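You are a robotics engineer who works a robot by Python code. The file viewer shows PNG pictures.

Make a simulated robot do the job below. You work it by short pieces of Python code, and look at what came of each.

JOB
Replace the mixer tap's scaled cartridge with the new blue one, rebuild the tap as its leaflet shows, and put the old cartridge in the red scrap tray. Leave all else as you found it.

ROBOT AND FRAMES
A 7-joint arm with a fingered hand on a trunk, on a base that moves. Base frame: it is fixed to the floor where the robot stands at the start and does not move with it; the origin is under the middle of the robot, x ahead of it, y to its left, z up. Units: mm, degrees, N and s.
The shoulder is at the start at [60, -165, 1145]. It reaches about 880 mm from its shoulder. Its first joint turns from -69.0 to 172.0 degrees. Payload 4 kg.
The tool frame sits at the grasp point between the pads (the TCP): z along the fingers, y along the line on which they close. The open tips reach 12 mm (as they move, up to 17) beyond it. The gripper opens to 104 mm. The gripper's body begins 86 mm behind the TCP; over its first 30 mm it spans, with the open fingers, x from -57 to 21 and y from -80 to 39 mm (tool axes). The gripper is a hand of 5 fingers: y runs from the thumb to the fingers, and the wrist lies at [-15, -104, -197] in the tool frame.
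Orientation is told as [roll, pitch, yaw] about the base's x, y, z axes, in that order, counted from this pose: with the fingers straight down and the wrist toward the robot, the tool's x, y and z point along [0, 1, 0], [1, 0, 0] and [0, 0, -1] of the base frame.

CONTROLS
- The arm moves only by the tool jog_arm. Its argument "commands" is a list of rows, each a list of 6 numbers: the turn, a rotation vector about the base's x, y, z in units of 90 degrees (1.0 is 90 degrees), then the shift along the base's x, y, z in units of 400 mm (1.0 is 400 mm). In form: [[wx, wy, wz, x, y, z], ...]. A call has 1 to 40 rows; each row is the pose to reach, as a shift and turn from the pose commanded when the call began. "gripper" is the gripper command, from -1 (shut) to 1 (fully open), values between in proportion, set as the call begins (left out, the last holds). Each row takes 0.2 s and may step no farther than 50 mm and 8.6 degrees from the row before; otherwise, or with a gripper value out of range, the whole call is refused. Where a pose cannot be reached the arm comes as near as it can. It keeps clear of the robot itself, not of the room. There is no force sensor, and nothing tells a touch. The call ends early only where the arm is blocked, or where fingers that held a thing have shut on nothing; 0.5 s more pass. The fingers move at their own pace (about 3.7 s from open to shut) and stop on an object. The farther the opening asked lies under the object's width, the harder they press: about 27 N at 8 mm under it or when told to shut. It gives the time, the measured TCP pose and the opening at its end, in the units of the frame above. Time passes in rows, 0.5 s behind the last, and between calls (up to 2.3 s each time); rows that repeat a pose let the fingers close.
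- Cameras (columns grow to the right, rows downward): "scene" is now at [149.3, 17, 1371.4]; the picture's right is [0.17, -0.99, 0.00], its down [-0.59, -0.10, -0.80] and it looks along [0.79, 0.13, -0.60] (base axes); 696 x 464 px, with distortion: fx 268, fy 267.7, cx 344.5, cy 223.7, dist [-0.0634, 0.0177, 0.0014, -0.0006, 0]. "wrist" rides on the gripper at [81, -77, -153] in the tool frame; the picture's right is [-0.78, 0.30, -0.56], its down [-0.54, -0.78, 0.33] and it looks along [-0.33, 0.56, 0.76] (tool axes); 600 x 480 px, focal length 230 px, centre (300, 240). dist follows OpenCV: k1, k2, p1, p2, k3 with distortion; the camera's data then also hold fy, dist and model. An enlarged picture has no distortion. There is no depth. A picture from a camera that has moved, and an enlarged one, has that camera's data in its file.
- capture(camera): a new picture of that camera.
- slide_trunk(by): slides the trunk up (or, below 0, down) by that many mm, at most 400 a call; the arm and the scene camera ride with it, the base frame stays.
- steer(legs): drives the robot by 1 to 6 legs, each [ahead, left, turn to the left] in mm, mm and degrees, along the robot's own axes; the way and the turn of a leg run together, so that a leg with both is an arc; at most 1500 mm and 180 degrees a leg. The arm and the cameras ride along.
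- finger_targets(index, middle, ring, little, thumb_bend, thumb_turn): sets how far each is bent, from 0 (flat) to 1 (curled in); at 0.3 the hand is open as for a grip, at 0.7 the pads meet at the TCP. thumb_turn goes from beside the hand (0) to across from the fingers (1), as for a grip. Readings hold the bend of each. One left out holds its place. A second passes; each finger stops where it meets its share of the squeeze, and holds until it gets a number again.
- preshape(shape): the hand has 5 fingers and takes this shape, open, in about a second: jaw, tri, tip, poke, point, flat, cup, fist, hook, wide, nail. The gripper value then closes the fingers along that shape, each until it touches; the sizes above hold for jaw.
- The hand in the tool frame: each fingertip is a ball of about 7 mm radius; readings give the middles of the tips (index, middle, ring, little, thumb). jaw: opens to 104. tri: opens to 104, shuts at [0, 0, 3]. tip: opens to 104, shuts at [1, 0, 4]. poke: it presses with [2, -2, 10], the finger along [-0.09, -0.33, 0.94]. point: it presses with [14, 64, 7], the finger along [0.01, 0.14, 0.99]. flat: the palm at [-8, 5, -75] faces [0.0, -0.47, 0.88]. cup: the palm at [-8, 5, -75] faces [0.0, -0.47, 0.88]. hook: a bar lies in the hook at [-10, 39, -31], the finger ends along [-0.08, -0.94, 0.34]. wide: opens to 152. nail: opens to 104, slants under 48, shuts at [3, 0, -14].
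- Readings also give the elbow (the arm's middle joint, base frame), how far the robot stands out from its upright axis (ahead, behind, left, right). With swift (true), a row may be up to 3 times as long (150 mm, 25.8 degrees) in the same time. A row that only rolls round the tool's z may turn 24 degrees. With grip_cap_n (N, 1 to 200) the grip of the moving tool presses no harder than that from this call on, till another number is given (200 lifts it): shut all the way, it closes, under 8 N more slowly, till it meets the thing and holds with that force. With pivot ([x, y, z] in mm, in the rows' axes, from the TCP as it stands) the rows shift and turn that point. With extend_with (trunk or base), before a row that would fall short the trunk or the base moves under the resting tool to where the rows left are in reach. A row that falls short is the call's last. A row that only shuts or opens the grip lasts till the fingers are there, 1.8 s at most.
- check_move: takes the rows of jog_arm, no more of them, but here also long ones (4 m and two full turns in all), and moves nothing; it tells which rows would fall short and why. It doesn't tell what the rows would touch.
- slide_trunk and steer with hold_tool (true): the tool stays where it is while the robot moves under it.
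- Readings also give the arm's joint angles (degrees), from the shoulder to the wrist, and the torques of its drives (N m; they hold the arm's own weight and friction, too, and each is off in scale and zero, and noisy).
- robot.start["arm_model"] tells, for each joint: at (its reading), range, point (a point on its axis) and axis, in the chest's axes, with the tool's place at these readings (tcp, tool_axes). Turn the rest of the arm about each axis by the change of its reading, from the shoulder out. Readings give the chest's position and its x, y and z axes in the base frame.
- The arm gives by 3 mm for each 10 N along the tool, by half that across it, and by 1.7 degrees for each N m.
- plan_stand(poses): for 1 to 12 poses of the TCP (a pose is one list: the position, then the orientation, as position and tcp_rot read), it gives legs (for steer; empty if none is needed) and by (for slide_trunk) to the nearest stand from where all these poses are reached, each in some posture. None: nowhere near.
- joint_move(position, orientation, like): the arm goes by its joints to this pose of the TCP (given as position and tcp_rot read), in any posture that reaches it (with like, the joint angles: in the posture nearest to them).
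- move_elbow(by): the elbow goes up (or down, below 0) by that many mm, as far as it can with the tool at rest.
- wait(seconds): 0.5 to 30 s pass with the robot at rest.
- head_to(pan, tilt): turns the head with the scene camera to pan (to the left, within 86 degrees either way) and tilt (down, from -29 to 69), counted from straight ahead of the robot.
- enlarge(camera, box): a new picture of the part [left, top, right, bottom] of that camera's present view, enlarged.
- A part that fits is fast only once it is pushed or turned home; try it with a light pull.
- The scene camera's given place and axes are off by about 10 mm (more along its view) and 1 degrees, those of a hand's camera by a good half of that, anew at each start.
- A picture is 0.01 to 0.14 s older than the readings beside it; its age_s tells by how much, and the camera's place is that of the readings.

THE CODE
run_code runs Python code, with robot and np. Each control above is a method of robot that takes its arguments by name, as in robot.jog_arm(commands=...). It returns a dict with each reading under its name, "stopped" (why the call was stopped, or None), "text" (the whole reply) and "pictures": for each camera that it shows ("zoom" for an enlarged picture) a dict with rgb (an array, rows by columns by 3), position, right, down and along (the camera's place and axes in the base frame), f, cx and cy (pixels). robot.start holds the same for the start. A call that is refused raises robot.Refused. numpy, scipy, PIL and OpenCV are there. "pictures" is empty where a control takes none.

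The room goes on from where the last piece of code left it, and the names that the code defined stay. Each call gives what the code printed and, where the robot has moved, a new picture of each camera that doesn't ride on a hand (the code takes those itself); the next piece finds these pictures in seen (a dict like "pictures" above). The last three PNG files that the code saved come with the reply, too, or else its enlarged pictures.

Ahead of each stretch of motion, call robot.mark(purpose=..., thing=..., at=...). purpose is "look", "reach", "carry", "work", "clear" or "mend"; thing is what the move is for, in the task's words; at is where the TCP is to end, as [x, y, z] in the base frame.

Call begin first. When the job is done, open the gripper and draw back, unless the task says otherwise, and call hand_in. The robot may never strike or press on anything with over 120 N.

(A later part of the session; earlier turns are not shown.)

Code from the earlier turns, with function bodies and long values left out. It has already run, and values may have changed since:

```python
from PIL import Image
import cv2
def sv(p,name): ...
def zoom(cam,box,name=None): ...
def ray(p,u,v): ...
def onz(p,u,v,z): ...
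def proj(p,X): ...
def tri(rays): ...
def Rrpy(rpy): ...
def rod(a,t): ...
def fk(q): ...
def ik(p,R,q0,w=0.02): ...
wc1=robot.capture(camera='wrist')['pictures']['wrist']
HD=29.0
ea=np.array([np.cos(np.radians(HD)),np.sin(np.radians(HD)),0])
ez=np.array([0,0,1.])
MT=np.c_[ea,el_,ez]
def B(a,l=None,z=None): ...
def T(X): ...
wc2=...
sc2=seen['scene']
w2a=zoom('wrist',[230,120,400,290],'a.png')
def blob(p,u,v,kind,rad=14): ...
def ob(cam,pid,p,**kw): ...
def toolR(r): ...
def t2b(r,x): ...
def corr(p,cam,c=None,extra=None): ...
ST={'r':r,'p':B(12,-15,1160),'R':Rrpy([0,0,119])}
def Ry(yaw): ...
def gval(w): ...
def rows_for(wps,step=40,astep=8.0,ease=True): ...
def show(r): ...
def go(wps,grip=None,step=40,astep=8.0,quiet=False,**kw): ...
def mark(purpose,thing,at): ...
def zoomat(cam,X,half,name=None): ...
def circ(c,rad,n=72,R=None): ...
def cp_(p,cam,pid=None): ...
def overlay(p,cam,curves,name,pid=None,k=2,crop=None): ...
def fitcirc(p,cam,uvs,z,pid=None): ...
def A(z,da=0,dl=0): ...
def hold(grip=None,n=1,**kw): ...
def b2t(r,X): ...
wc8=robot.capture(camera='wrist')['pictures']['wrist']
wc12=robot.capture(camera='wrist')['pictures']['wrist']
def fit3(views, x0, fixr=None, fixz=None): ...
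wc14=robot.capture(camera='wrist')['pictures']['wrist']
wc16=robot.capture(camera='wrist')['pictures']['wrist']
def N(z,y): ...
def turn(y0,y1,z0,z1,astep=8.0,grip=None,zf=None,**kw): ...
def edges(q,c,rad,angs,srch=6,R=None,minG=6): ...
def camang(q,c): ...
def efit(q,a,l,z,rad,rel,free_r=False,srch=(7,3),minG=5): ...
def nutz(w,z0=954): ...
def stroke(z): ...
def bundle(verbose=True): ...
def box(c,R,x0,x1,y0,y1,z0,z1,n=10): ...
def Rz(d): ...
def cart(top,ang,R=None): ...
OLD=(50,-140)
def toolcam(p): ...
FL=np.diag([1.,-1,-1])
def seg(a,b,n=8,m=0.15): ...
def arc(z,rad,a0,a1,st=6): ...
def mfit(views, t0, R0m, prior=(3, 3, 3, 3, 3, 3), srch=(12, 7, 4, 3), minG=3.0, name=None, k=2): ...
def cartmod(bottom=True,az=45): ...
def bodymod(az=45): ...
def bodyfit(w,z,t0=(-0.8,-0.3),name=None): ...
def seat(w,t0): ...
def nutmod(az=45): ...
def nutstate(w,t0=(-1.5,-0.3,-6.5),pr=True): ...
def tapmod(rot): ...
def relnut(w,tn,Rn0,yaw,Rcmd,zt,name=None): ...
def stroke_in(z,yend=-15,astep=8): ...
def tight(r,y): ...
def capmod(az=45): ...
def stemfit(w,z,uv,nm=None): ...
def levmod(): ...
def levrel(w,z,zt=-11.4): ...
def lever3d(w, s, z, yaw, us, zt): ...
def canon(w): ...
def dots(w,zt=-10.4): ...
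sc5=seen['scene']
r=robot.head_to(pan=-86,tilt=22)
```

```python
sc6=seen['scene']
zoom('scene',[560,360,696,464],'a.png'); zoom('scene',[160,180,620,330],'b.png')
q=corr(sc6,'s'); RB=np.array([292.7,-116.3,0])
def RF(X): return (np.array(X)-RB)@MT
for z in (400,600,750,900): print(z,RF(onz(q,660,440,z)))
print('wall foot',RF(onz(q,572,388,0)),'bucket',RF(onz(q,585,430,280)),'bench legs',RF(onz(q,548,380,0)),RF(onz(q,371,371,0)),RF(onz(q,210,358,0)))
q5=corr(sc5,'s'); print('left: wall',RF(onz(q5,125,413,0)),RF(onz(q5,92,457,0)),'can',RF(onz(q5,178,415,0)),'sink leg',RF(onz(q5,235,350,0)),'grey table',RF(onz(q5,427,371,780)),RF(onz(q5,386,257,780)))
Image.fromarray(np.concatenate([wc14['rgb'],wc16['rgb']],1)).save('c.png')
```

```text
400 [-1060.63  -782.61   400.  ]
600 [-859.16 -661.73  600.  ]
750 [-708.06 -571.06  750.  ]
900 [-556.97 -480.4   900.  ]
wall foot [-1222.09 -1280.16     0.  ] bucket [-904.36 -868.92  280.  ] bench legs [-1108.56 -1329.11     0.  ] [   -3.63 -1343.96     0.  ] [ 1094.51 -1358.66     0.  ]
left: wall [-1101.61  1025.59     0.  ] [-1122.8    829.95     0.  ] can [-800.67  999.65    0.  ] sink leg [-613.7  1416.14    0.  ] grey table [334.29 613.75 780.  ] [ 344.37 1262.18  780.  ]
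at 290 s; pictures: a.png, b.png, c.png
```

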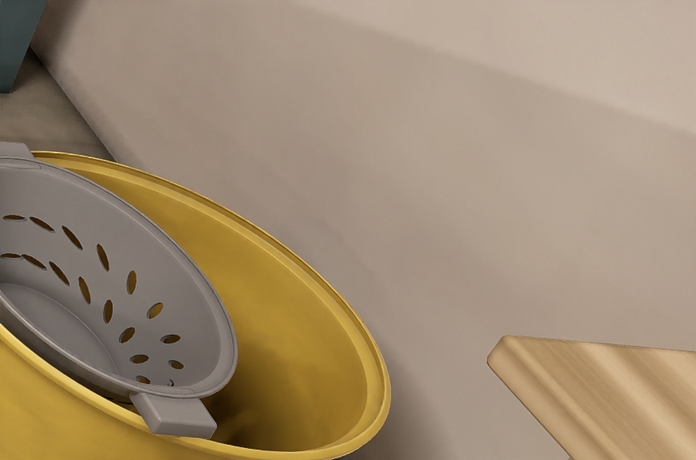

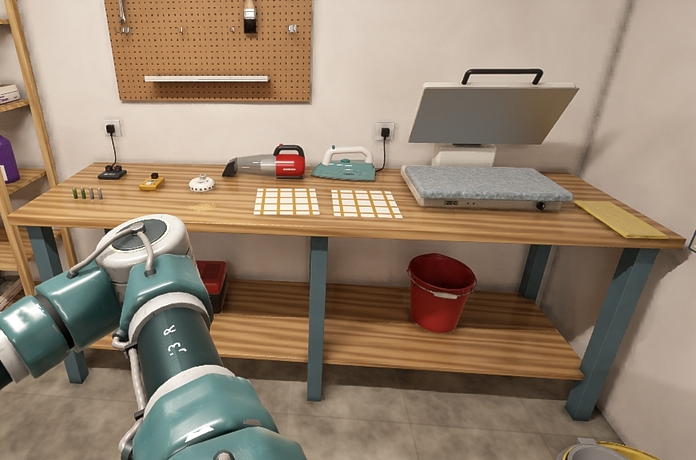

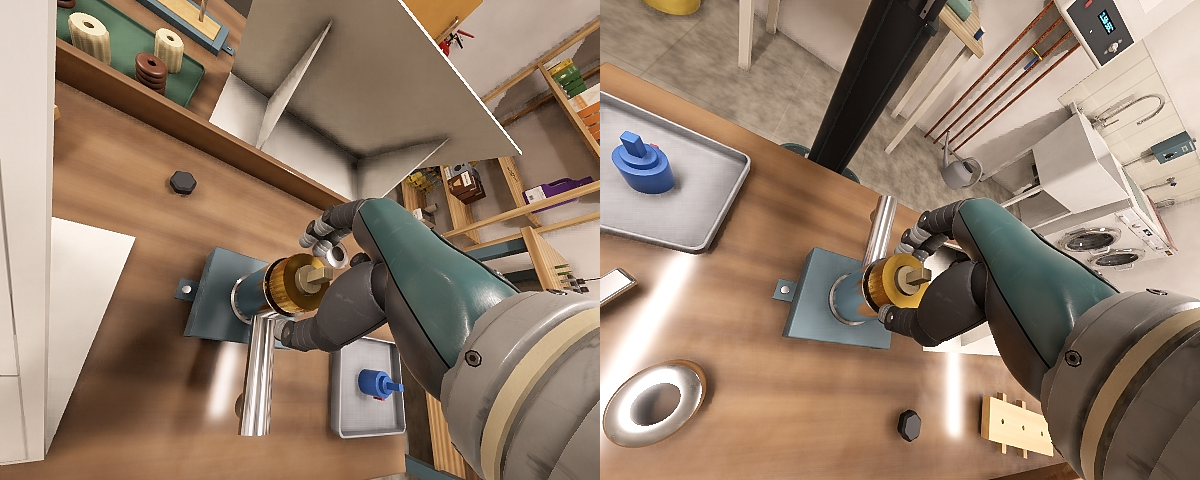

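```python
q=corr(wc16,'w'); print([RF(onz(q,u,v,0)).round(0) for u,v in [(143,68),(172,33),(287,149)]])
mark('carry','old cartridge',RB-430*ea+1020*ez)
r=robot.steer(legs=[[0,0,-100]]); print(r['stopped'],r['robot x, y, heading'],r['width'],r['position'])
```

```text
[array([-718., -504.,    0.]), array([-1128.,  -487.,     0.]), array([-736.,  399.,    0.])]
None [291.1, -117.3, -71.2] 19.7 [315.7, -530.2, 1019.3]
at 295 s; pictures: scene
```

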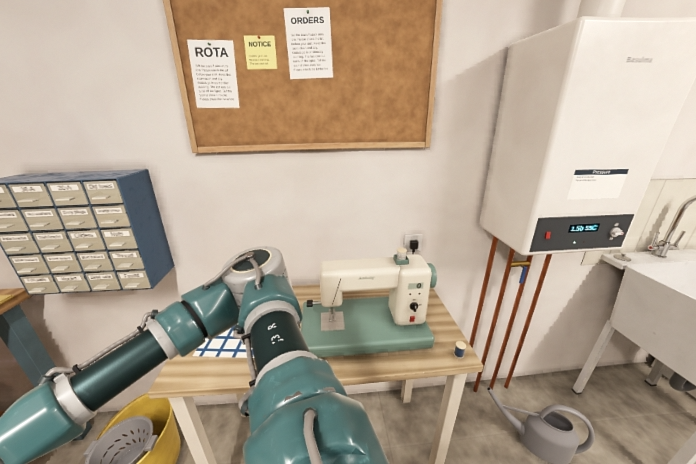

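```python
sc7=seen['scene']; r77=r
wc77=robot.capture(camera='wrist')['pictures']['wrist']
Image.fromarray(wc77['rgb']).resize((1200,960),Image.LANCZOS).save('a.png')
im=Image.new('RGB',(1500,1000))
im.paste(Image.fromarray(wc2['rgb']).crop((440,180,600,310)).resize((640,520),Image.LANCZOS),(0,0))
im.paste(Image.fromarray(wc12['rgb']).crop((340,0,600,200)).resize((676,520),Image.LANCZOS),(650,0))
im.paste(Image.fromarray(wc8['rgb']),(0,520))
im.paste(Image.fromarray(sc2['rgb']).crop((0,0,300,160)).resize((900,480),Image.LANCZOS),(600,520)); im.save('b.png')
zoom('scene',[140,230,490,440],'c.png')
```

```text
at 295 s; pictures: a.png, b.png, c.png
```

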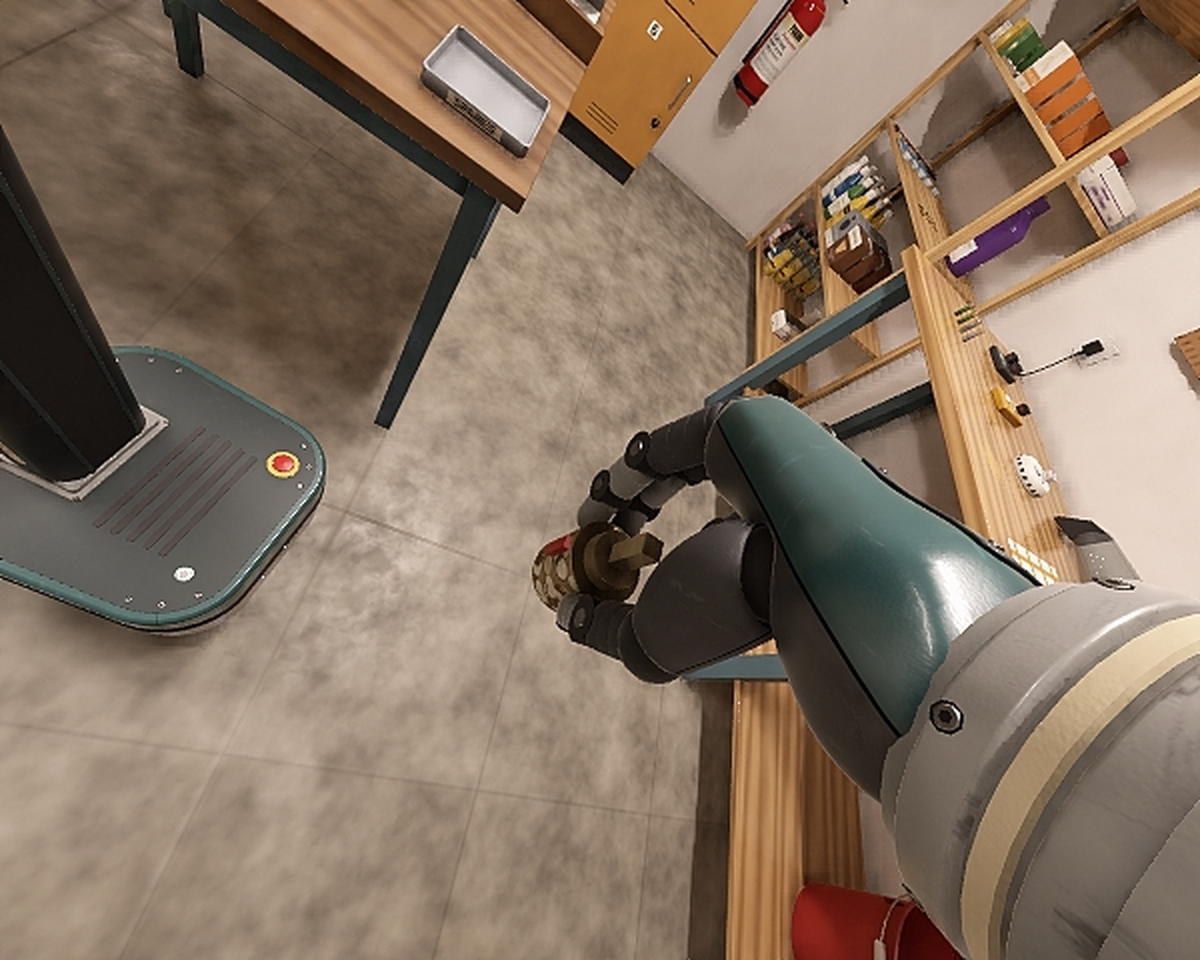

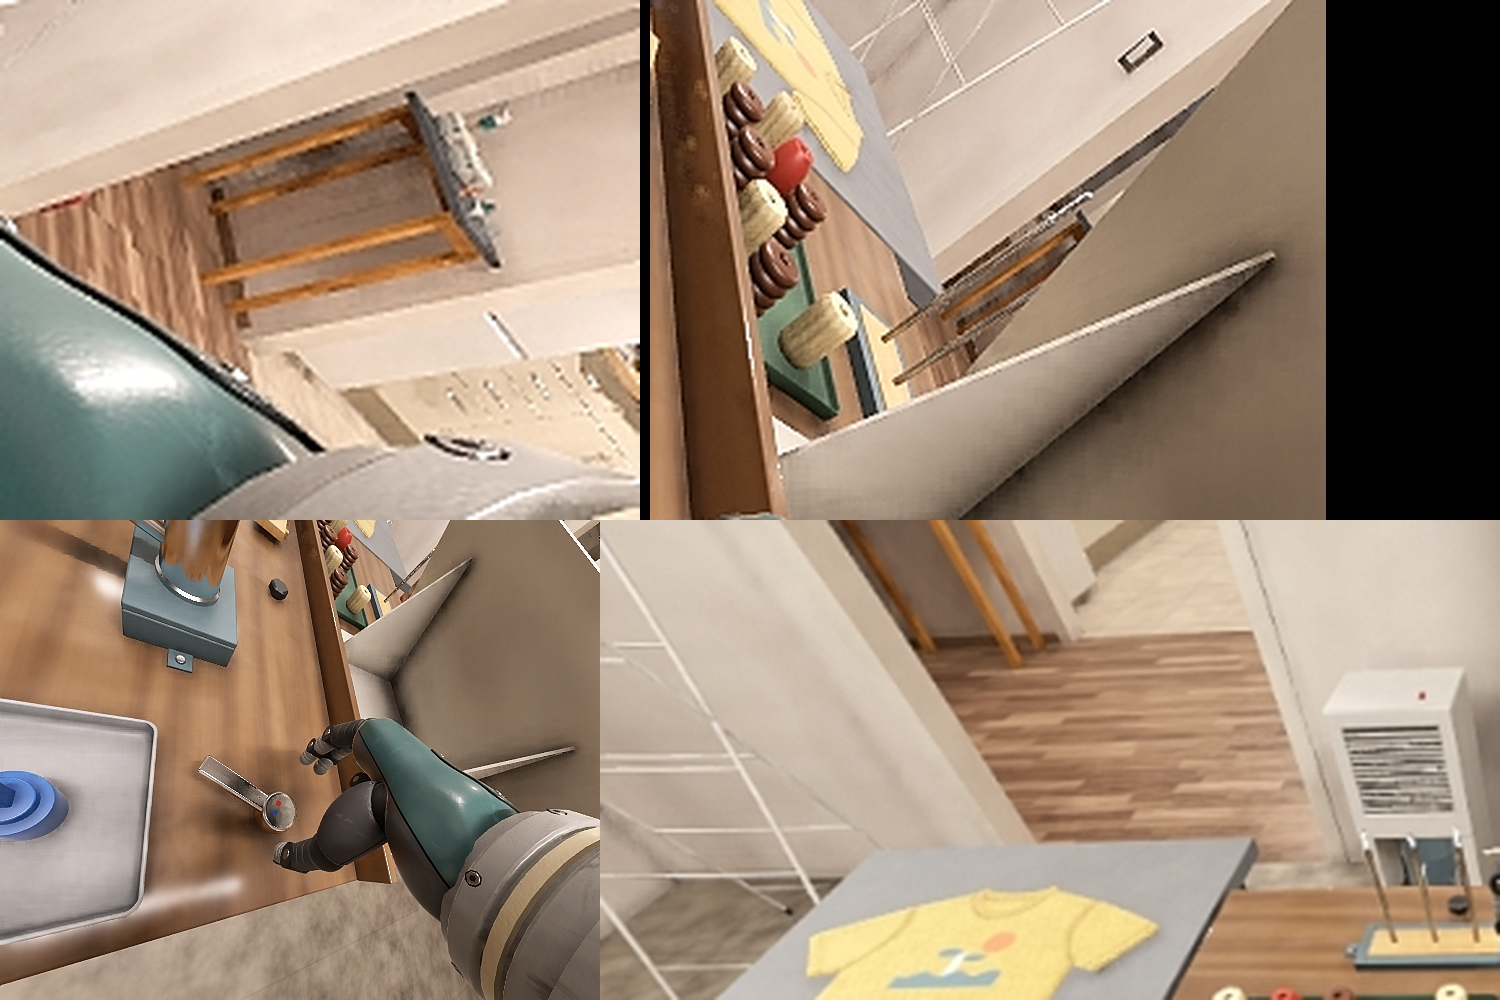

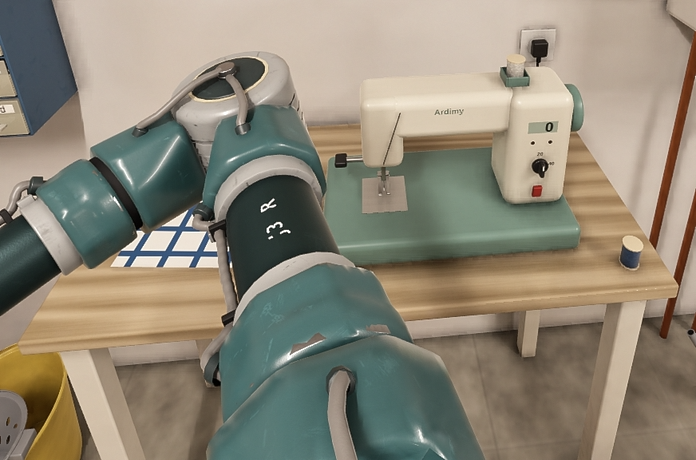

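```python
def ortho(p,cam,z=801,a0=-200,a1=750,l0=-350,l1=650,res=2.0):
    aa,ll=np.meshgrid(np.arange(a1,a0,-res),np.arange(l1,l0,-res),indexing='ij')
    X=B(np.c_[aa.ravel(),ll.ravel(),np.full(aa.size,z)]); q=corr(p,cam); uv=proj(q,X).astype(np.float32)
    uv[(X-q['position'])@q['along']<30]=-10
    return cv2.remap(np.ascontiguousarray(p['rgb']),uv[:,0].reshape(aa.shape),uv[:,1].reshape(aa.shape),cv2.INTER_LINEAR)
os_=[ortho(sc2,'s'),ortho(wc2,'w'),ortho(w2a,'w'),ortho(wc12,'w'),ortho(wc16,'w'),ortho(wc1,'w')]
Image.fromarray(np.concatenate([np.concatenate(os_[:3],1),np.concatenate(os_[3:],1)],0)).save('a.png')
Image.fromarray(wc1['rgb']).crop((60,0,460,300)).resize((1400,1050),Image.LANCZOS).save('b.png')
Image.fromarray(sc6['rgb']).crop((0,40,348,340)).resize((1218,1050),Image.LANCZOS).save('c.png')
```

```text
at 295 s; pictures: a.png, b.png, c.png
```

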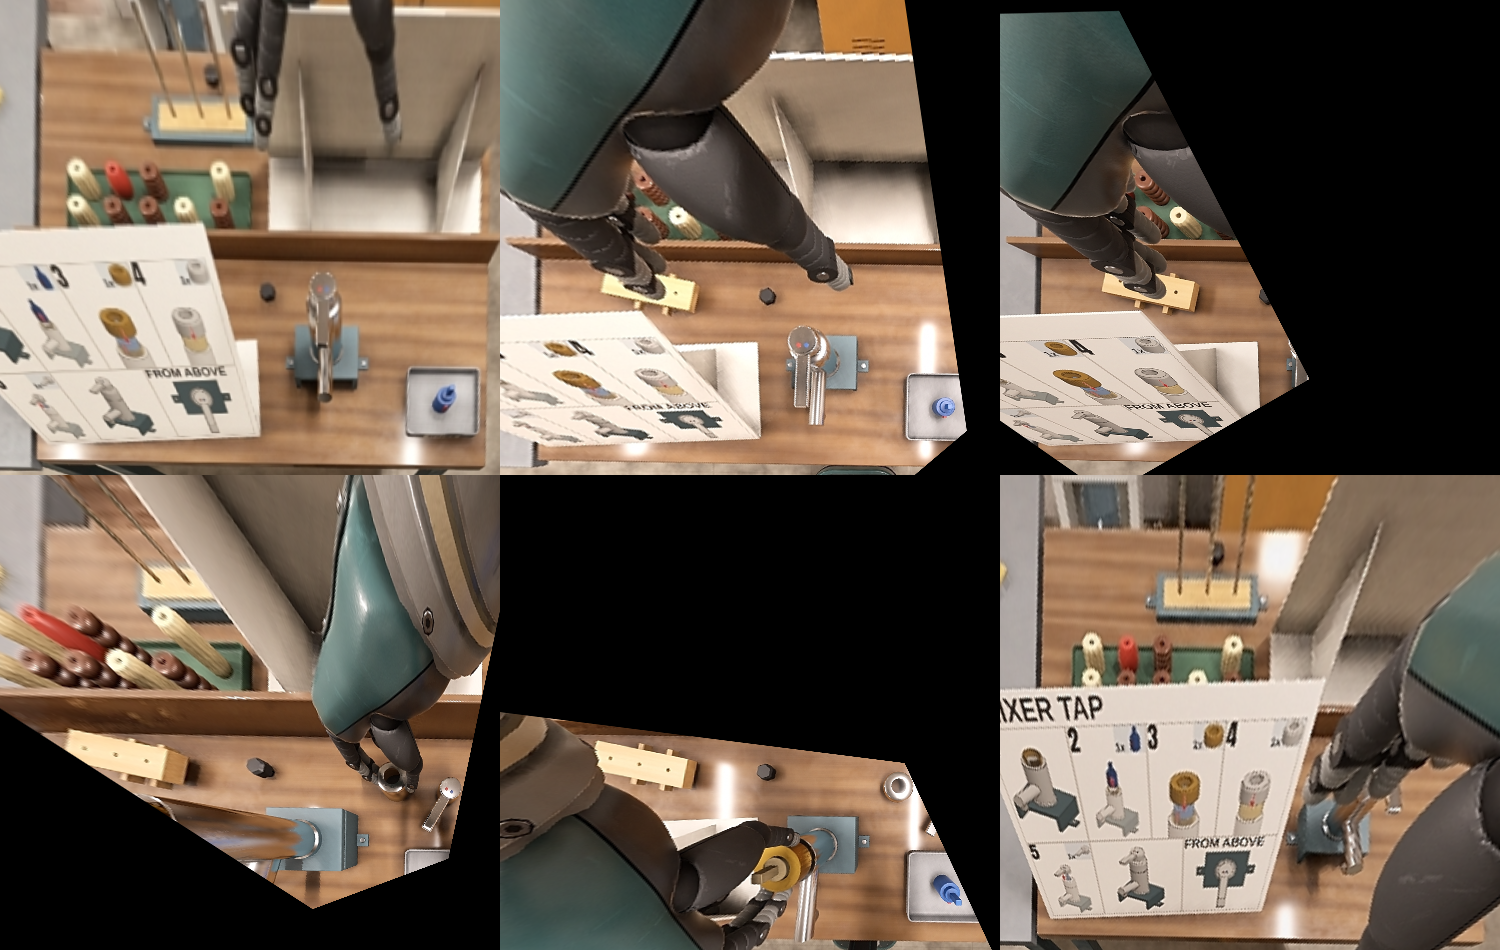

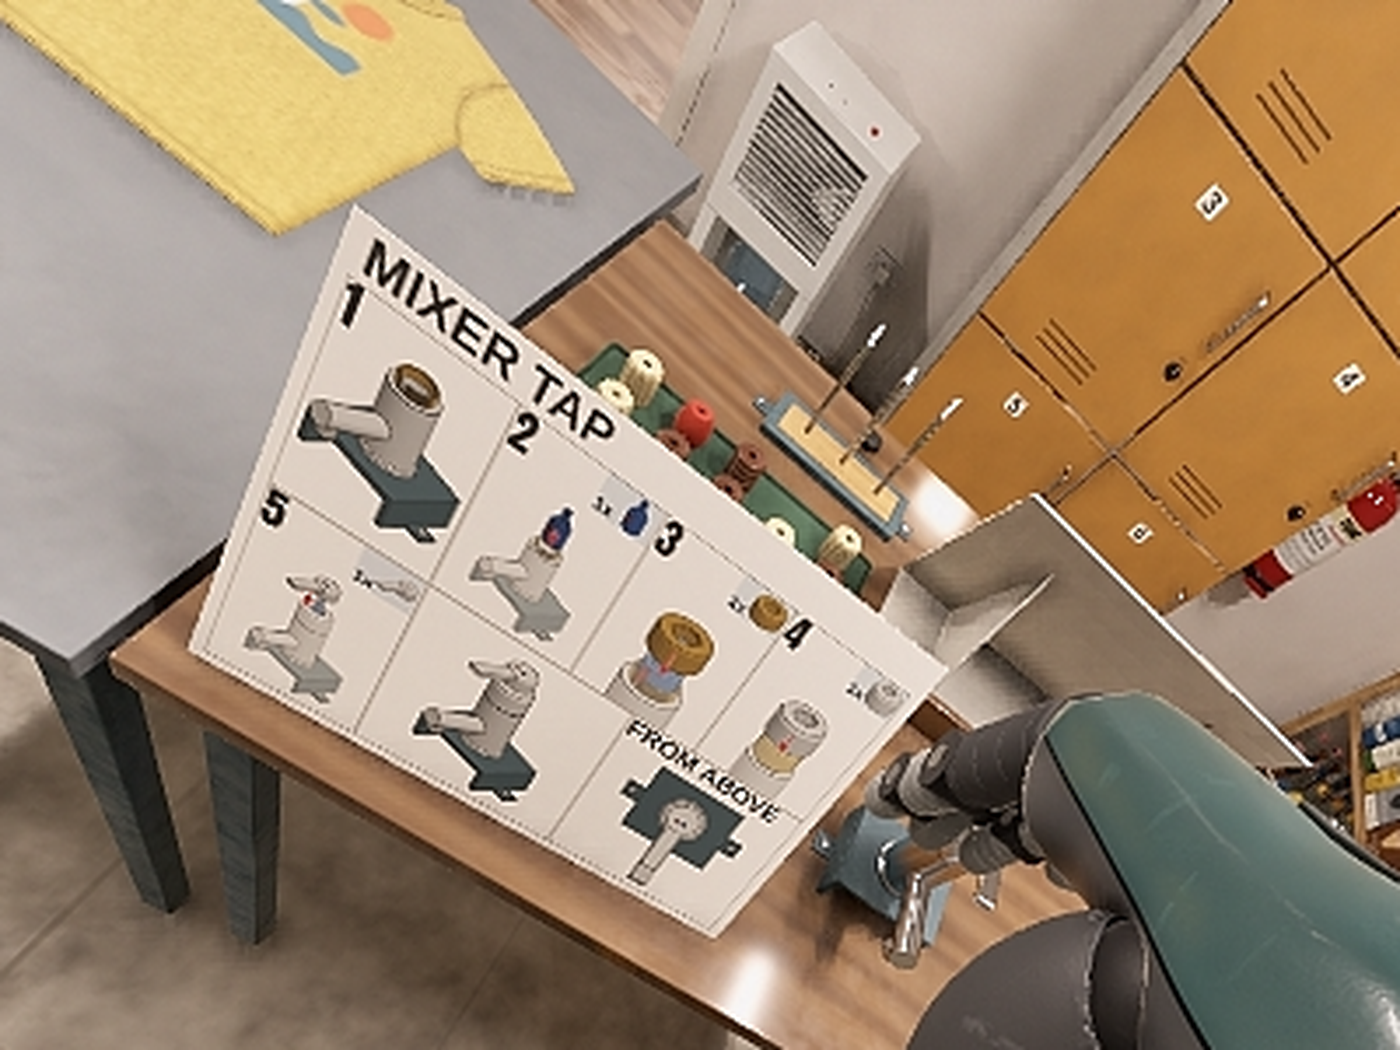

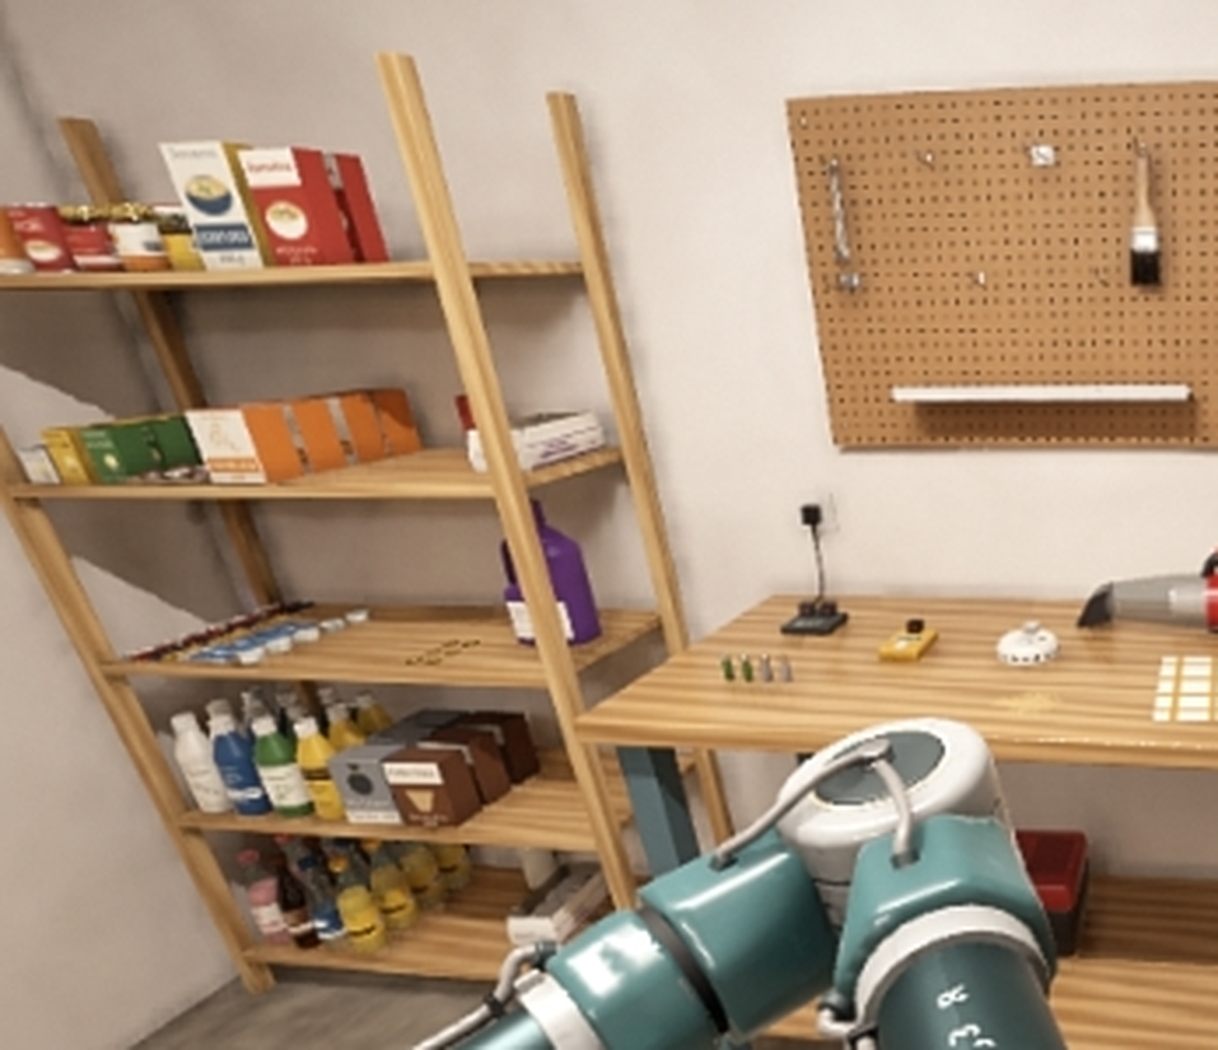

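```python
def inhand(name=None):
    w=zoom('wrist',[225,215,375,335],name)
    t,R,a,n_,e=mfit([(toolcam(w),cartmod())],[-1.5,0.5,-35],FL,prior=(3,3,3,3,3,4)); print('in hand',t,a,n_,e); return t,R
inhand('a.png')
q=corr(wc77,'w'); print('locker',RF(onz(q,312,92,0)),'wall',RF(onz(q,370,122,0)),'leg',RF(onz(q,192,213,0)),'far leg',RF(onz(q,237,129,0)))
mark('look','red scrap tray',RB+MT@np.array([-250,-820,1020]))
r=robot.steer(legs=[[430,130,0]]); print(r['stopped'],r['robot x, y, heading'],r['width'],RF(r['position']))
```

```text
in hand [  0.9   -0.7  -33.73] [ 0.04  0.56 -2.49] 122 0.59
locker [2097.74 -738.43    0.  ] wall [ 2417.49 -1543.05     0.  ] leg [ 365.37 -258.13    0.  ] far leg [1085.82 -279.59    0.  ]
None [554.5, -482.7, -71.6] 20.1 [-131.81 -823.79 1018.7 ]
at 298 s; pictures: scene, a.png
```

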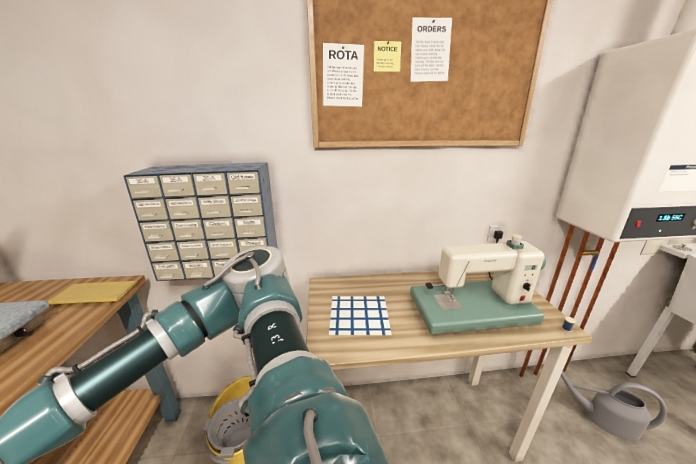

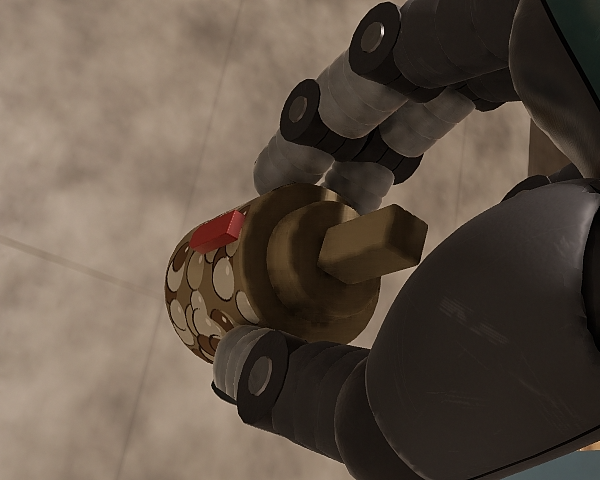

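```python
def pose_rf(r):
    x,y,h=r['robot x, y, heading']; p=RF([x,y,0]); return np.array([p[0],p[1],h-HD])
def legs_to(p0,goals):
    L=[]
    for g in goals:
        g=np.array(g,float); h=np.radians(p0[2]); th=np.radians((g[2]-p0[2]+180)%360-180)
        d=np.array([[np.cos(h),np.sin(h)],[-np.sin(h),np.cos(h)]])@(g[:2]-p0[:2])
        V=np.eye(2) if abs(th)<1e-4 else np.array([[np.sin(th),-(1-np.cos(th))],[1-np.cos(th),np.sin(th)]])/th
        v=np.linalg.solve(V,d); L.append([float(v[0]),float(v[1]),float(np.degrees(th))]); p0=g
    return L
L=legs_to(pose_rf(r),[(330,-720,-20),(950,-750,30)]); print(L)
mark('look','red scrap tray',RB+MT@np.array([1350,-645,1020]))
robot.head_to(pan=30,tilt=33)
r=robot.steer(legs=L); print(r['stopped'],pose_rf(r),r['width'],RF(r['position']))
wc78=robot.capture(camera='wrist')['pictures']['wrist']; sv(wc78,'a.png')
```

```text
[[407.65839546409234, 116.33999627386808, 80.60000000000002], [634.9837645809286, -86.64570097997124, 50.0]]
None [ 948.77 -733.66   31.4 ] 20.2 [1352.69 -623.35 1020.1 ]
at 308 s; pictures: scene, a.png
```

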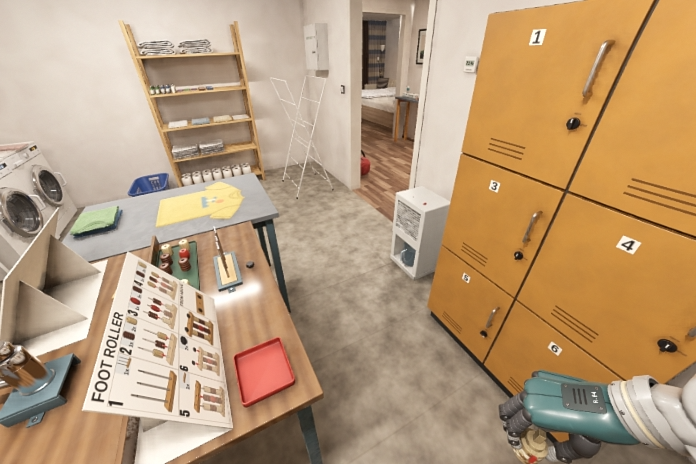

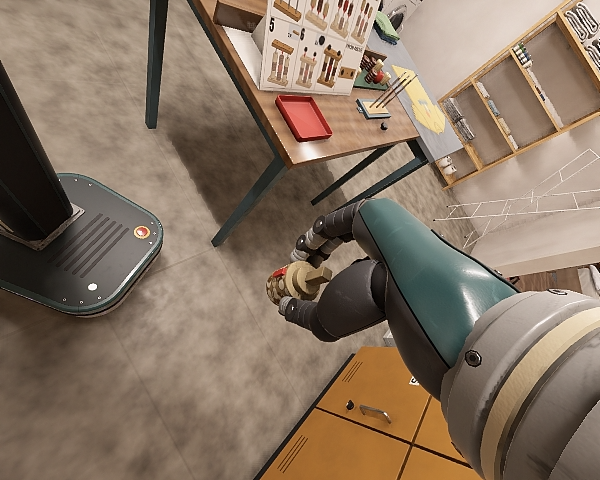

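```python
sc8=seen['scene']; r78=r
qs=corr(sc8,'s'); qw=corr(wc78,'w')
for n,us,uw in [('tray c1',(234,355),(311,96)),('c2',(279,337),(333,134)),('c3',(296,382),(299,142)),('c4',(243,407),(275,96)),('leaf b near',(233,428),(258,89)),('leaf b far',(214,298),(351,95)),('corner',(324,394),(292,164))]:
    X,e=tri([ray(qs,*us),ray(qw,*uw)]); print(n,RF(X),e,RF(onz(qs,*us,818 if n[0] in 'tc' and n!='corner' else 801)))
print('leaf top',RF(onz(qs,82,409,1066)),RF(onz(qs,127,252,1066)))
s78=zoom('scene',[205,320,335,420],'a.png'); w78=zoom('wrist',[255,75,360,160],'b.png')
```

```text
tray c1 [ 971.02 -129.6   821.35] [1.7, 1.7] [ 971.68 -125.58  818.  ]
c2 [1096.17 -128.8   818.13] [0.7, 0.7] [1095.66 -129.28  818.  ]
c3 [1096.2  -264.47  805.13] [0.1, 0.1] [1095.32 -271.36  818.  ]
c4 [ 967.36 -266.6   815.02] [0.0, 0.0] [ 967.74 -268.19  818.  ]
leaf b near [ 936.75 -294.79  803.31] [1.0, 1.0] [ 936.91 -292.81  801.  ]
leaf b far [945.04 130.58 805.38] [1.5, 1.5] [943.34 133.91 801.  ]
corner [1146.41 -321.08  798.33] [0.4, 0.4] [1146.36 -321.92  801.  ]
leaf top [ 786.58 -292.53 1066.  ] [ 792.22  124.33 1066.  ]
at 308 s; pictures: a.png, b.png
```

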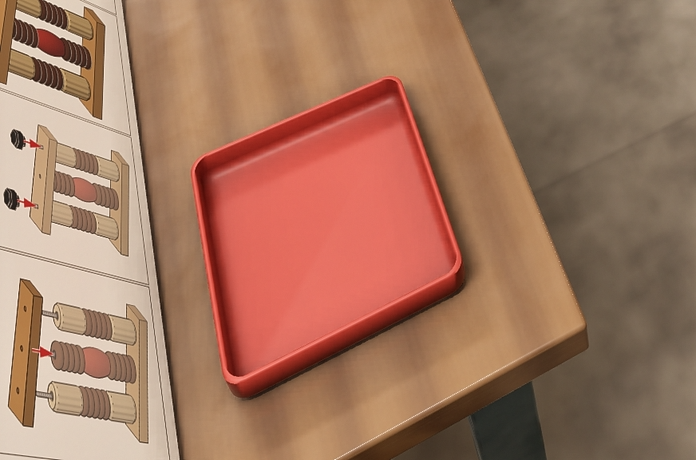

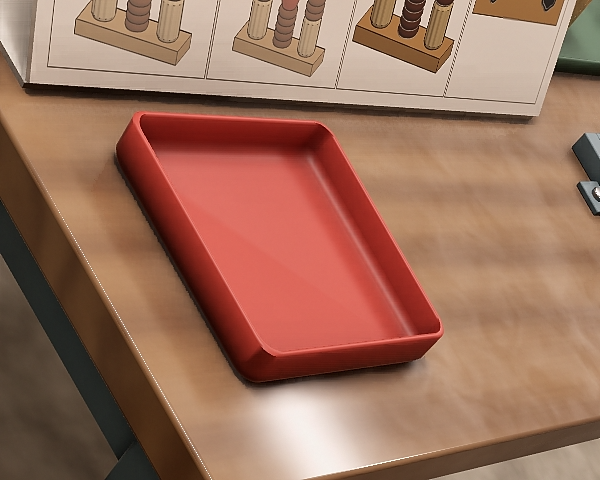

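```python
def BR(x,y,z): return RB+MT@np.array([x,y,z],float)
TR=(1033,-198)
mark('carry','old cartridge',BR(*TR,834))
r=robot.steer(legs=[[0,0,40]]); print(r['stopped'],pose_rf(r),r['width'],RF(r['position']),r['tcp_rot'])
ST.update(p=np.array(r['position']),R=Rrpy([0,0,r['tcp_rot'][2]])); RT=Rrpy([0,0,r['tcp_rot'][2]-10])
wps=[(BR(1100,-270,990),RT),(BR(1040,-205,915),RT),(BR(*TR,880),RT,25),(BR(*TR,852),RT,14)]
c=robot.check_move(commands=rows_for(wps)[0]); print(c['text']); assert 'every row' in c['text']
r=go(wps); print(RF(r['position'])); r79=r
w79=zoomat('wrist',BR(*TR,815),150,'a.png'); s79=zoomat('scene',BR(*TR,830),80,'b.png'); inhand()
```

```text
None [ 950.11 -737.03   71.9 ] 20.3 [1183.87 -392.46 1019.7 ] [0.1, -0.1, -168.7]
every row is in reach
fingertips at the last pose, as now bent (base frame): [[1273.0, 200.0, 847.0], [1273.0, 216.0, 847.0], [1295.0, 236.0, 917.0], [1296.0, 248.0, 922.0], [1314.0, 209.0, 848.0]]
t 313.1 stop None T [ 520.53 -218.1   851.6 ] cmd [ 522.39 -217.15  852.  ] rot [   0.1   -0.3 -207.7] w 20.3
   tips [[11.5, 18.6, 3.8], [-4.9, 17.9, 4.2], [3.8, -23.0, 3.4]] q [75.0, 20.2, -104.3, 78.0, 99.6, -34.3, -31.9] tq [17.81, -0.52, 7.87, 1.88, 0.22, 0.74, 0.06]
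[1031.13 -198.95  851.6 ]
in hand [ -0.04  -0.13 -32.95] [-3.49 -1.7  -1.43] 95 0.66
at 313 s; pictures: scene, a.png, b.png
```

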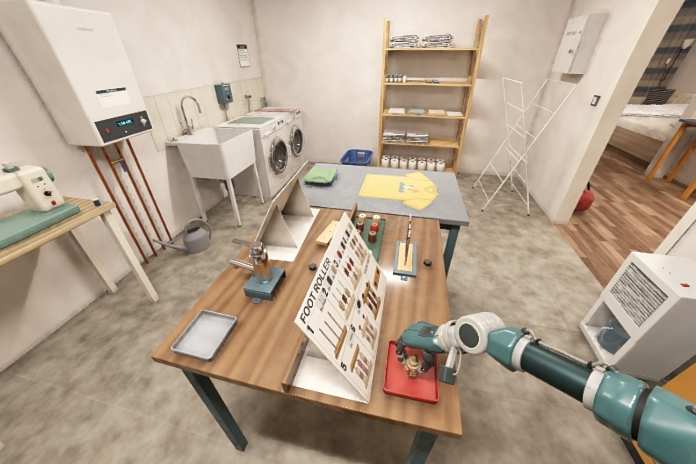

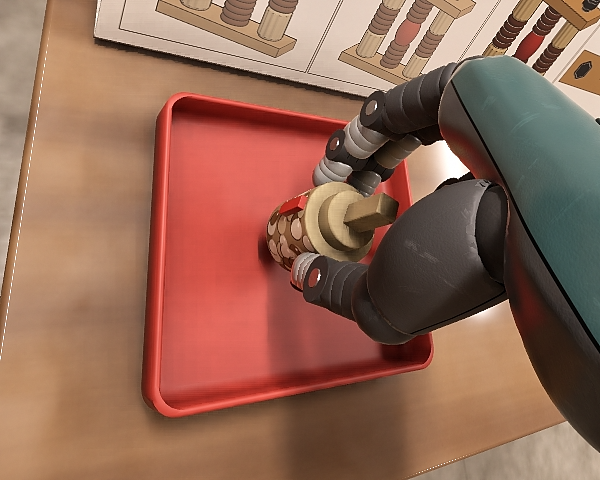

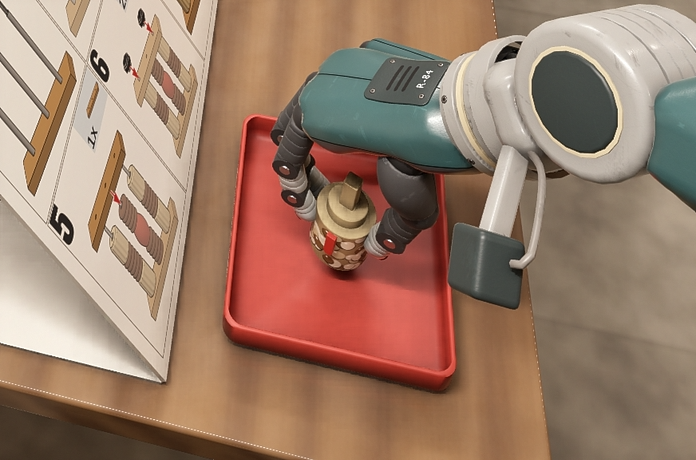

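```python
r=go([(BR(*TR,833.5),RT,5)]); print(RF(r['position']))
w80=zoomat('wrist',BR(*TR,815),110,'a.png')
```

```text
t 314.4 stop None T [ 520.52 -216.04  835.3 ] cmd [ 522.39 -217.15  833.5 ] rot [   0.    -0.3 -207.7] w 20.6
   tips [[11.5, 18.6, 3.8], [-4.9, 17.9, 4.2], [3.8, -23.0, 3.4]] q [74.0, 19.1, -105.4, 75.8, 101.0, -32.9, -34.1] tq [16.7, -0.25, 6.92, 1.25, 0.21, 0.41, 0.02]
[1031.13 -196.89  835.3 ]
at 314 s; pictures: scene, a.png
```

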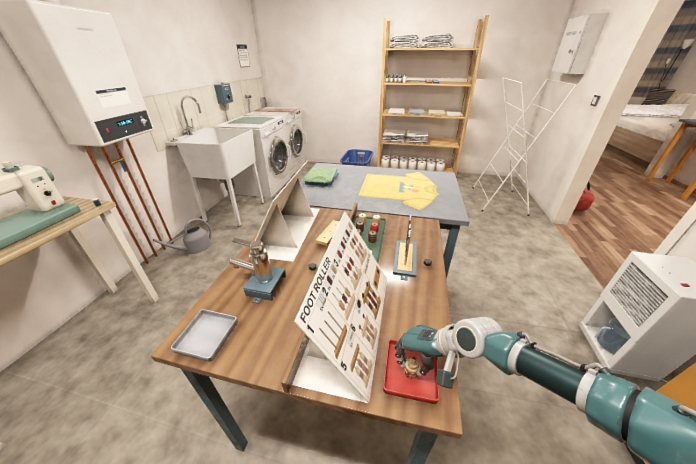

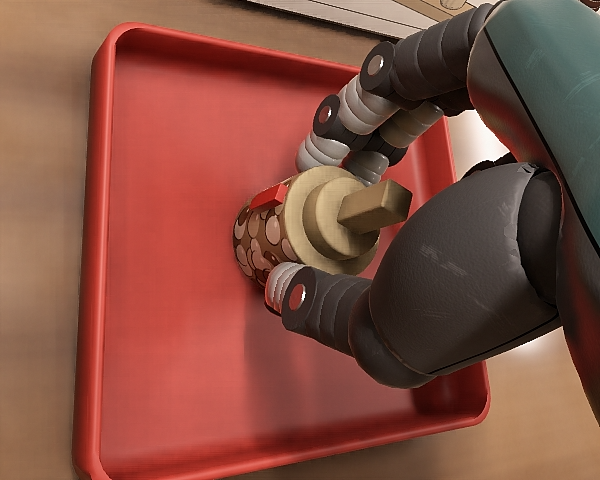

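```python
mark('clear','old cartridge',BR(1130,-300,1010))
r=hold(gval(54),quiet=True)
r=go([(BR(*TR,900),RT,22),(BR(1060,-225,965),RT,35),(BR(1130,-300,1010),RT,35)],grip=1)
zoomat('scene',BR(*TR,830),70,'a.png'); zoomat('scene',A(900,-20),58,'b.png'); zoom('scene',[140,150,500,440],'c.png')
```

```text
t 319.1 stop None T [ 618.19 -319.34 1010.  ] cmd [ 619.39 -319.15 1010.  ] rot [   0.    -0.3 -207.7] w 103.2
   tips [[9.1, 54.7, 5.0], [-9.9, 58.3, 3.1], [0.1, -60.3, 2.6]] q [91.6, 48.1, -101.7, 110.3, 102.7, -45.0, -25.5] tq [14.16, -0.94, 7.99, 0.47, 0.29, 0.67, 0.08]
at 319 s; pictures: scene, a.png, b.png, c.png
```

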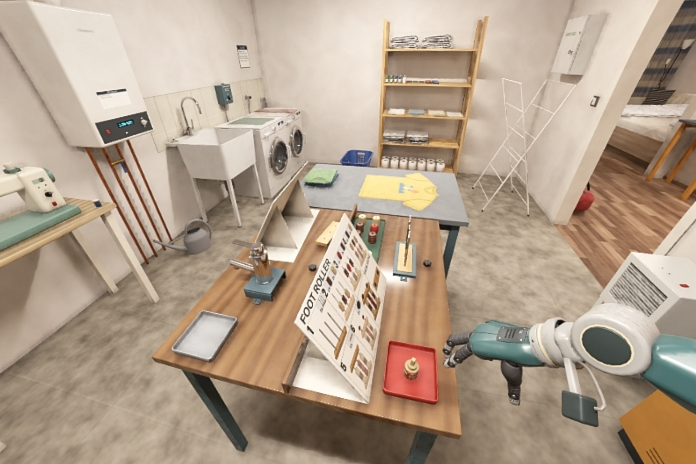

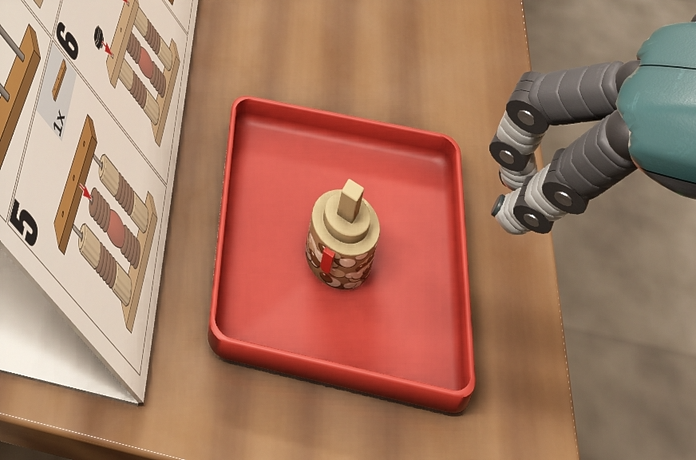

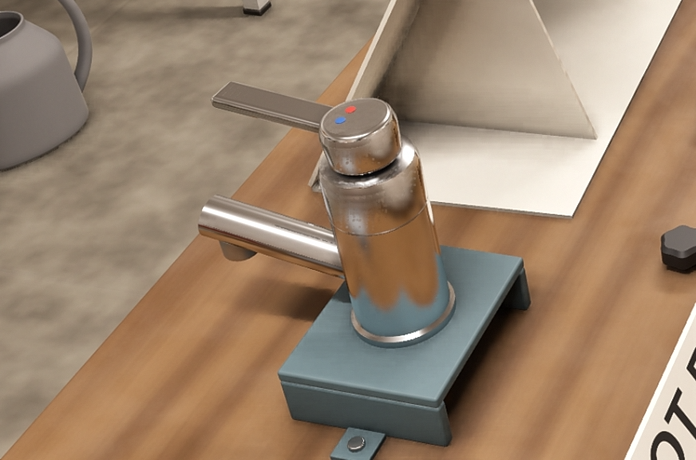

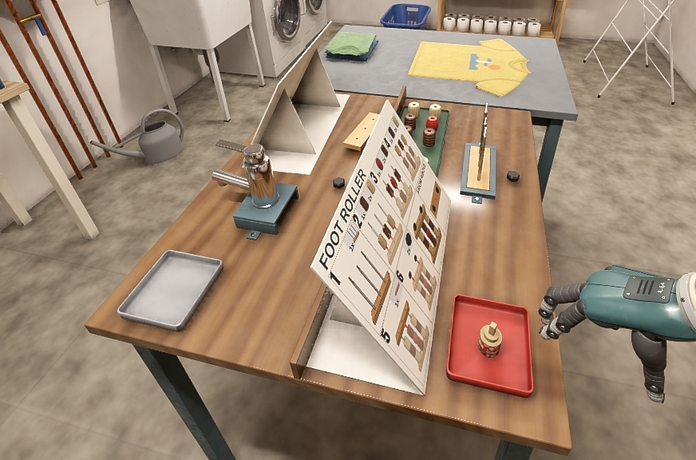

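Request:
hand_in()

```text
Handed in.
```

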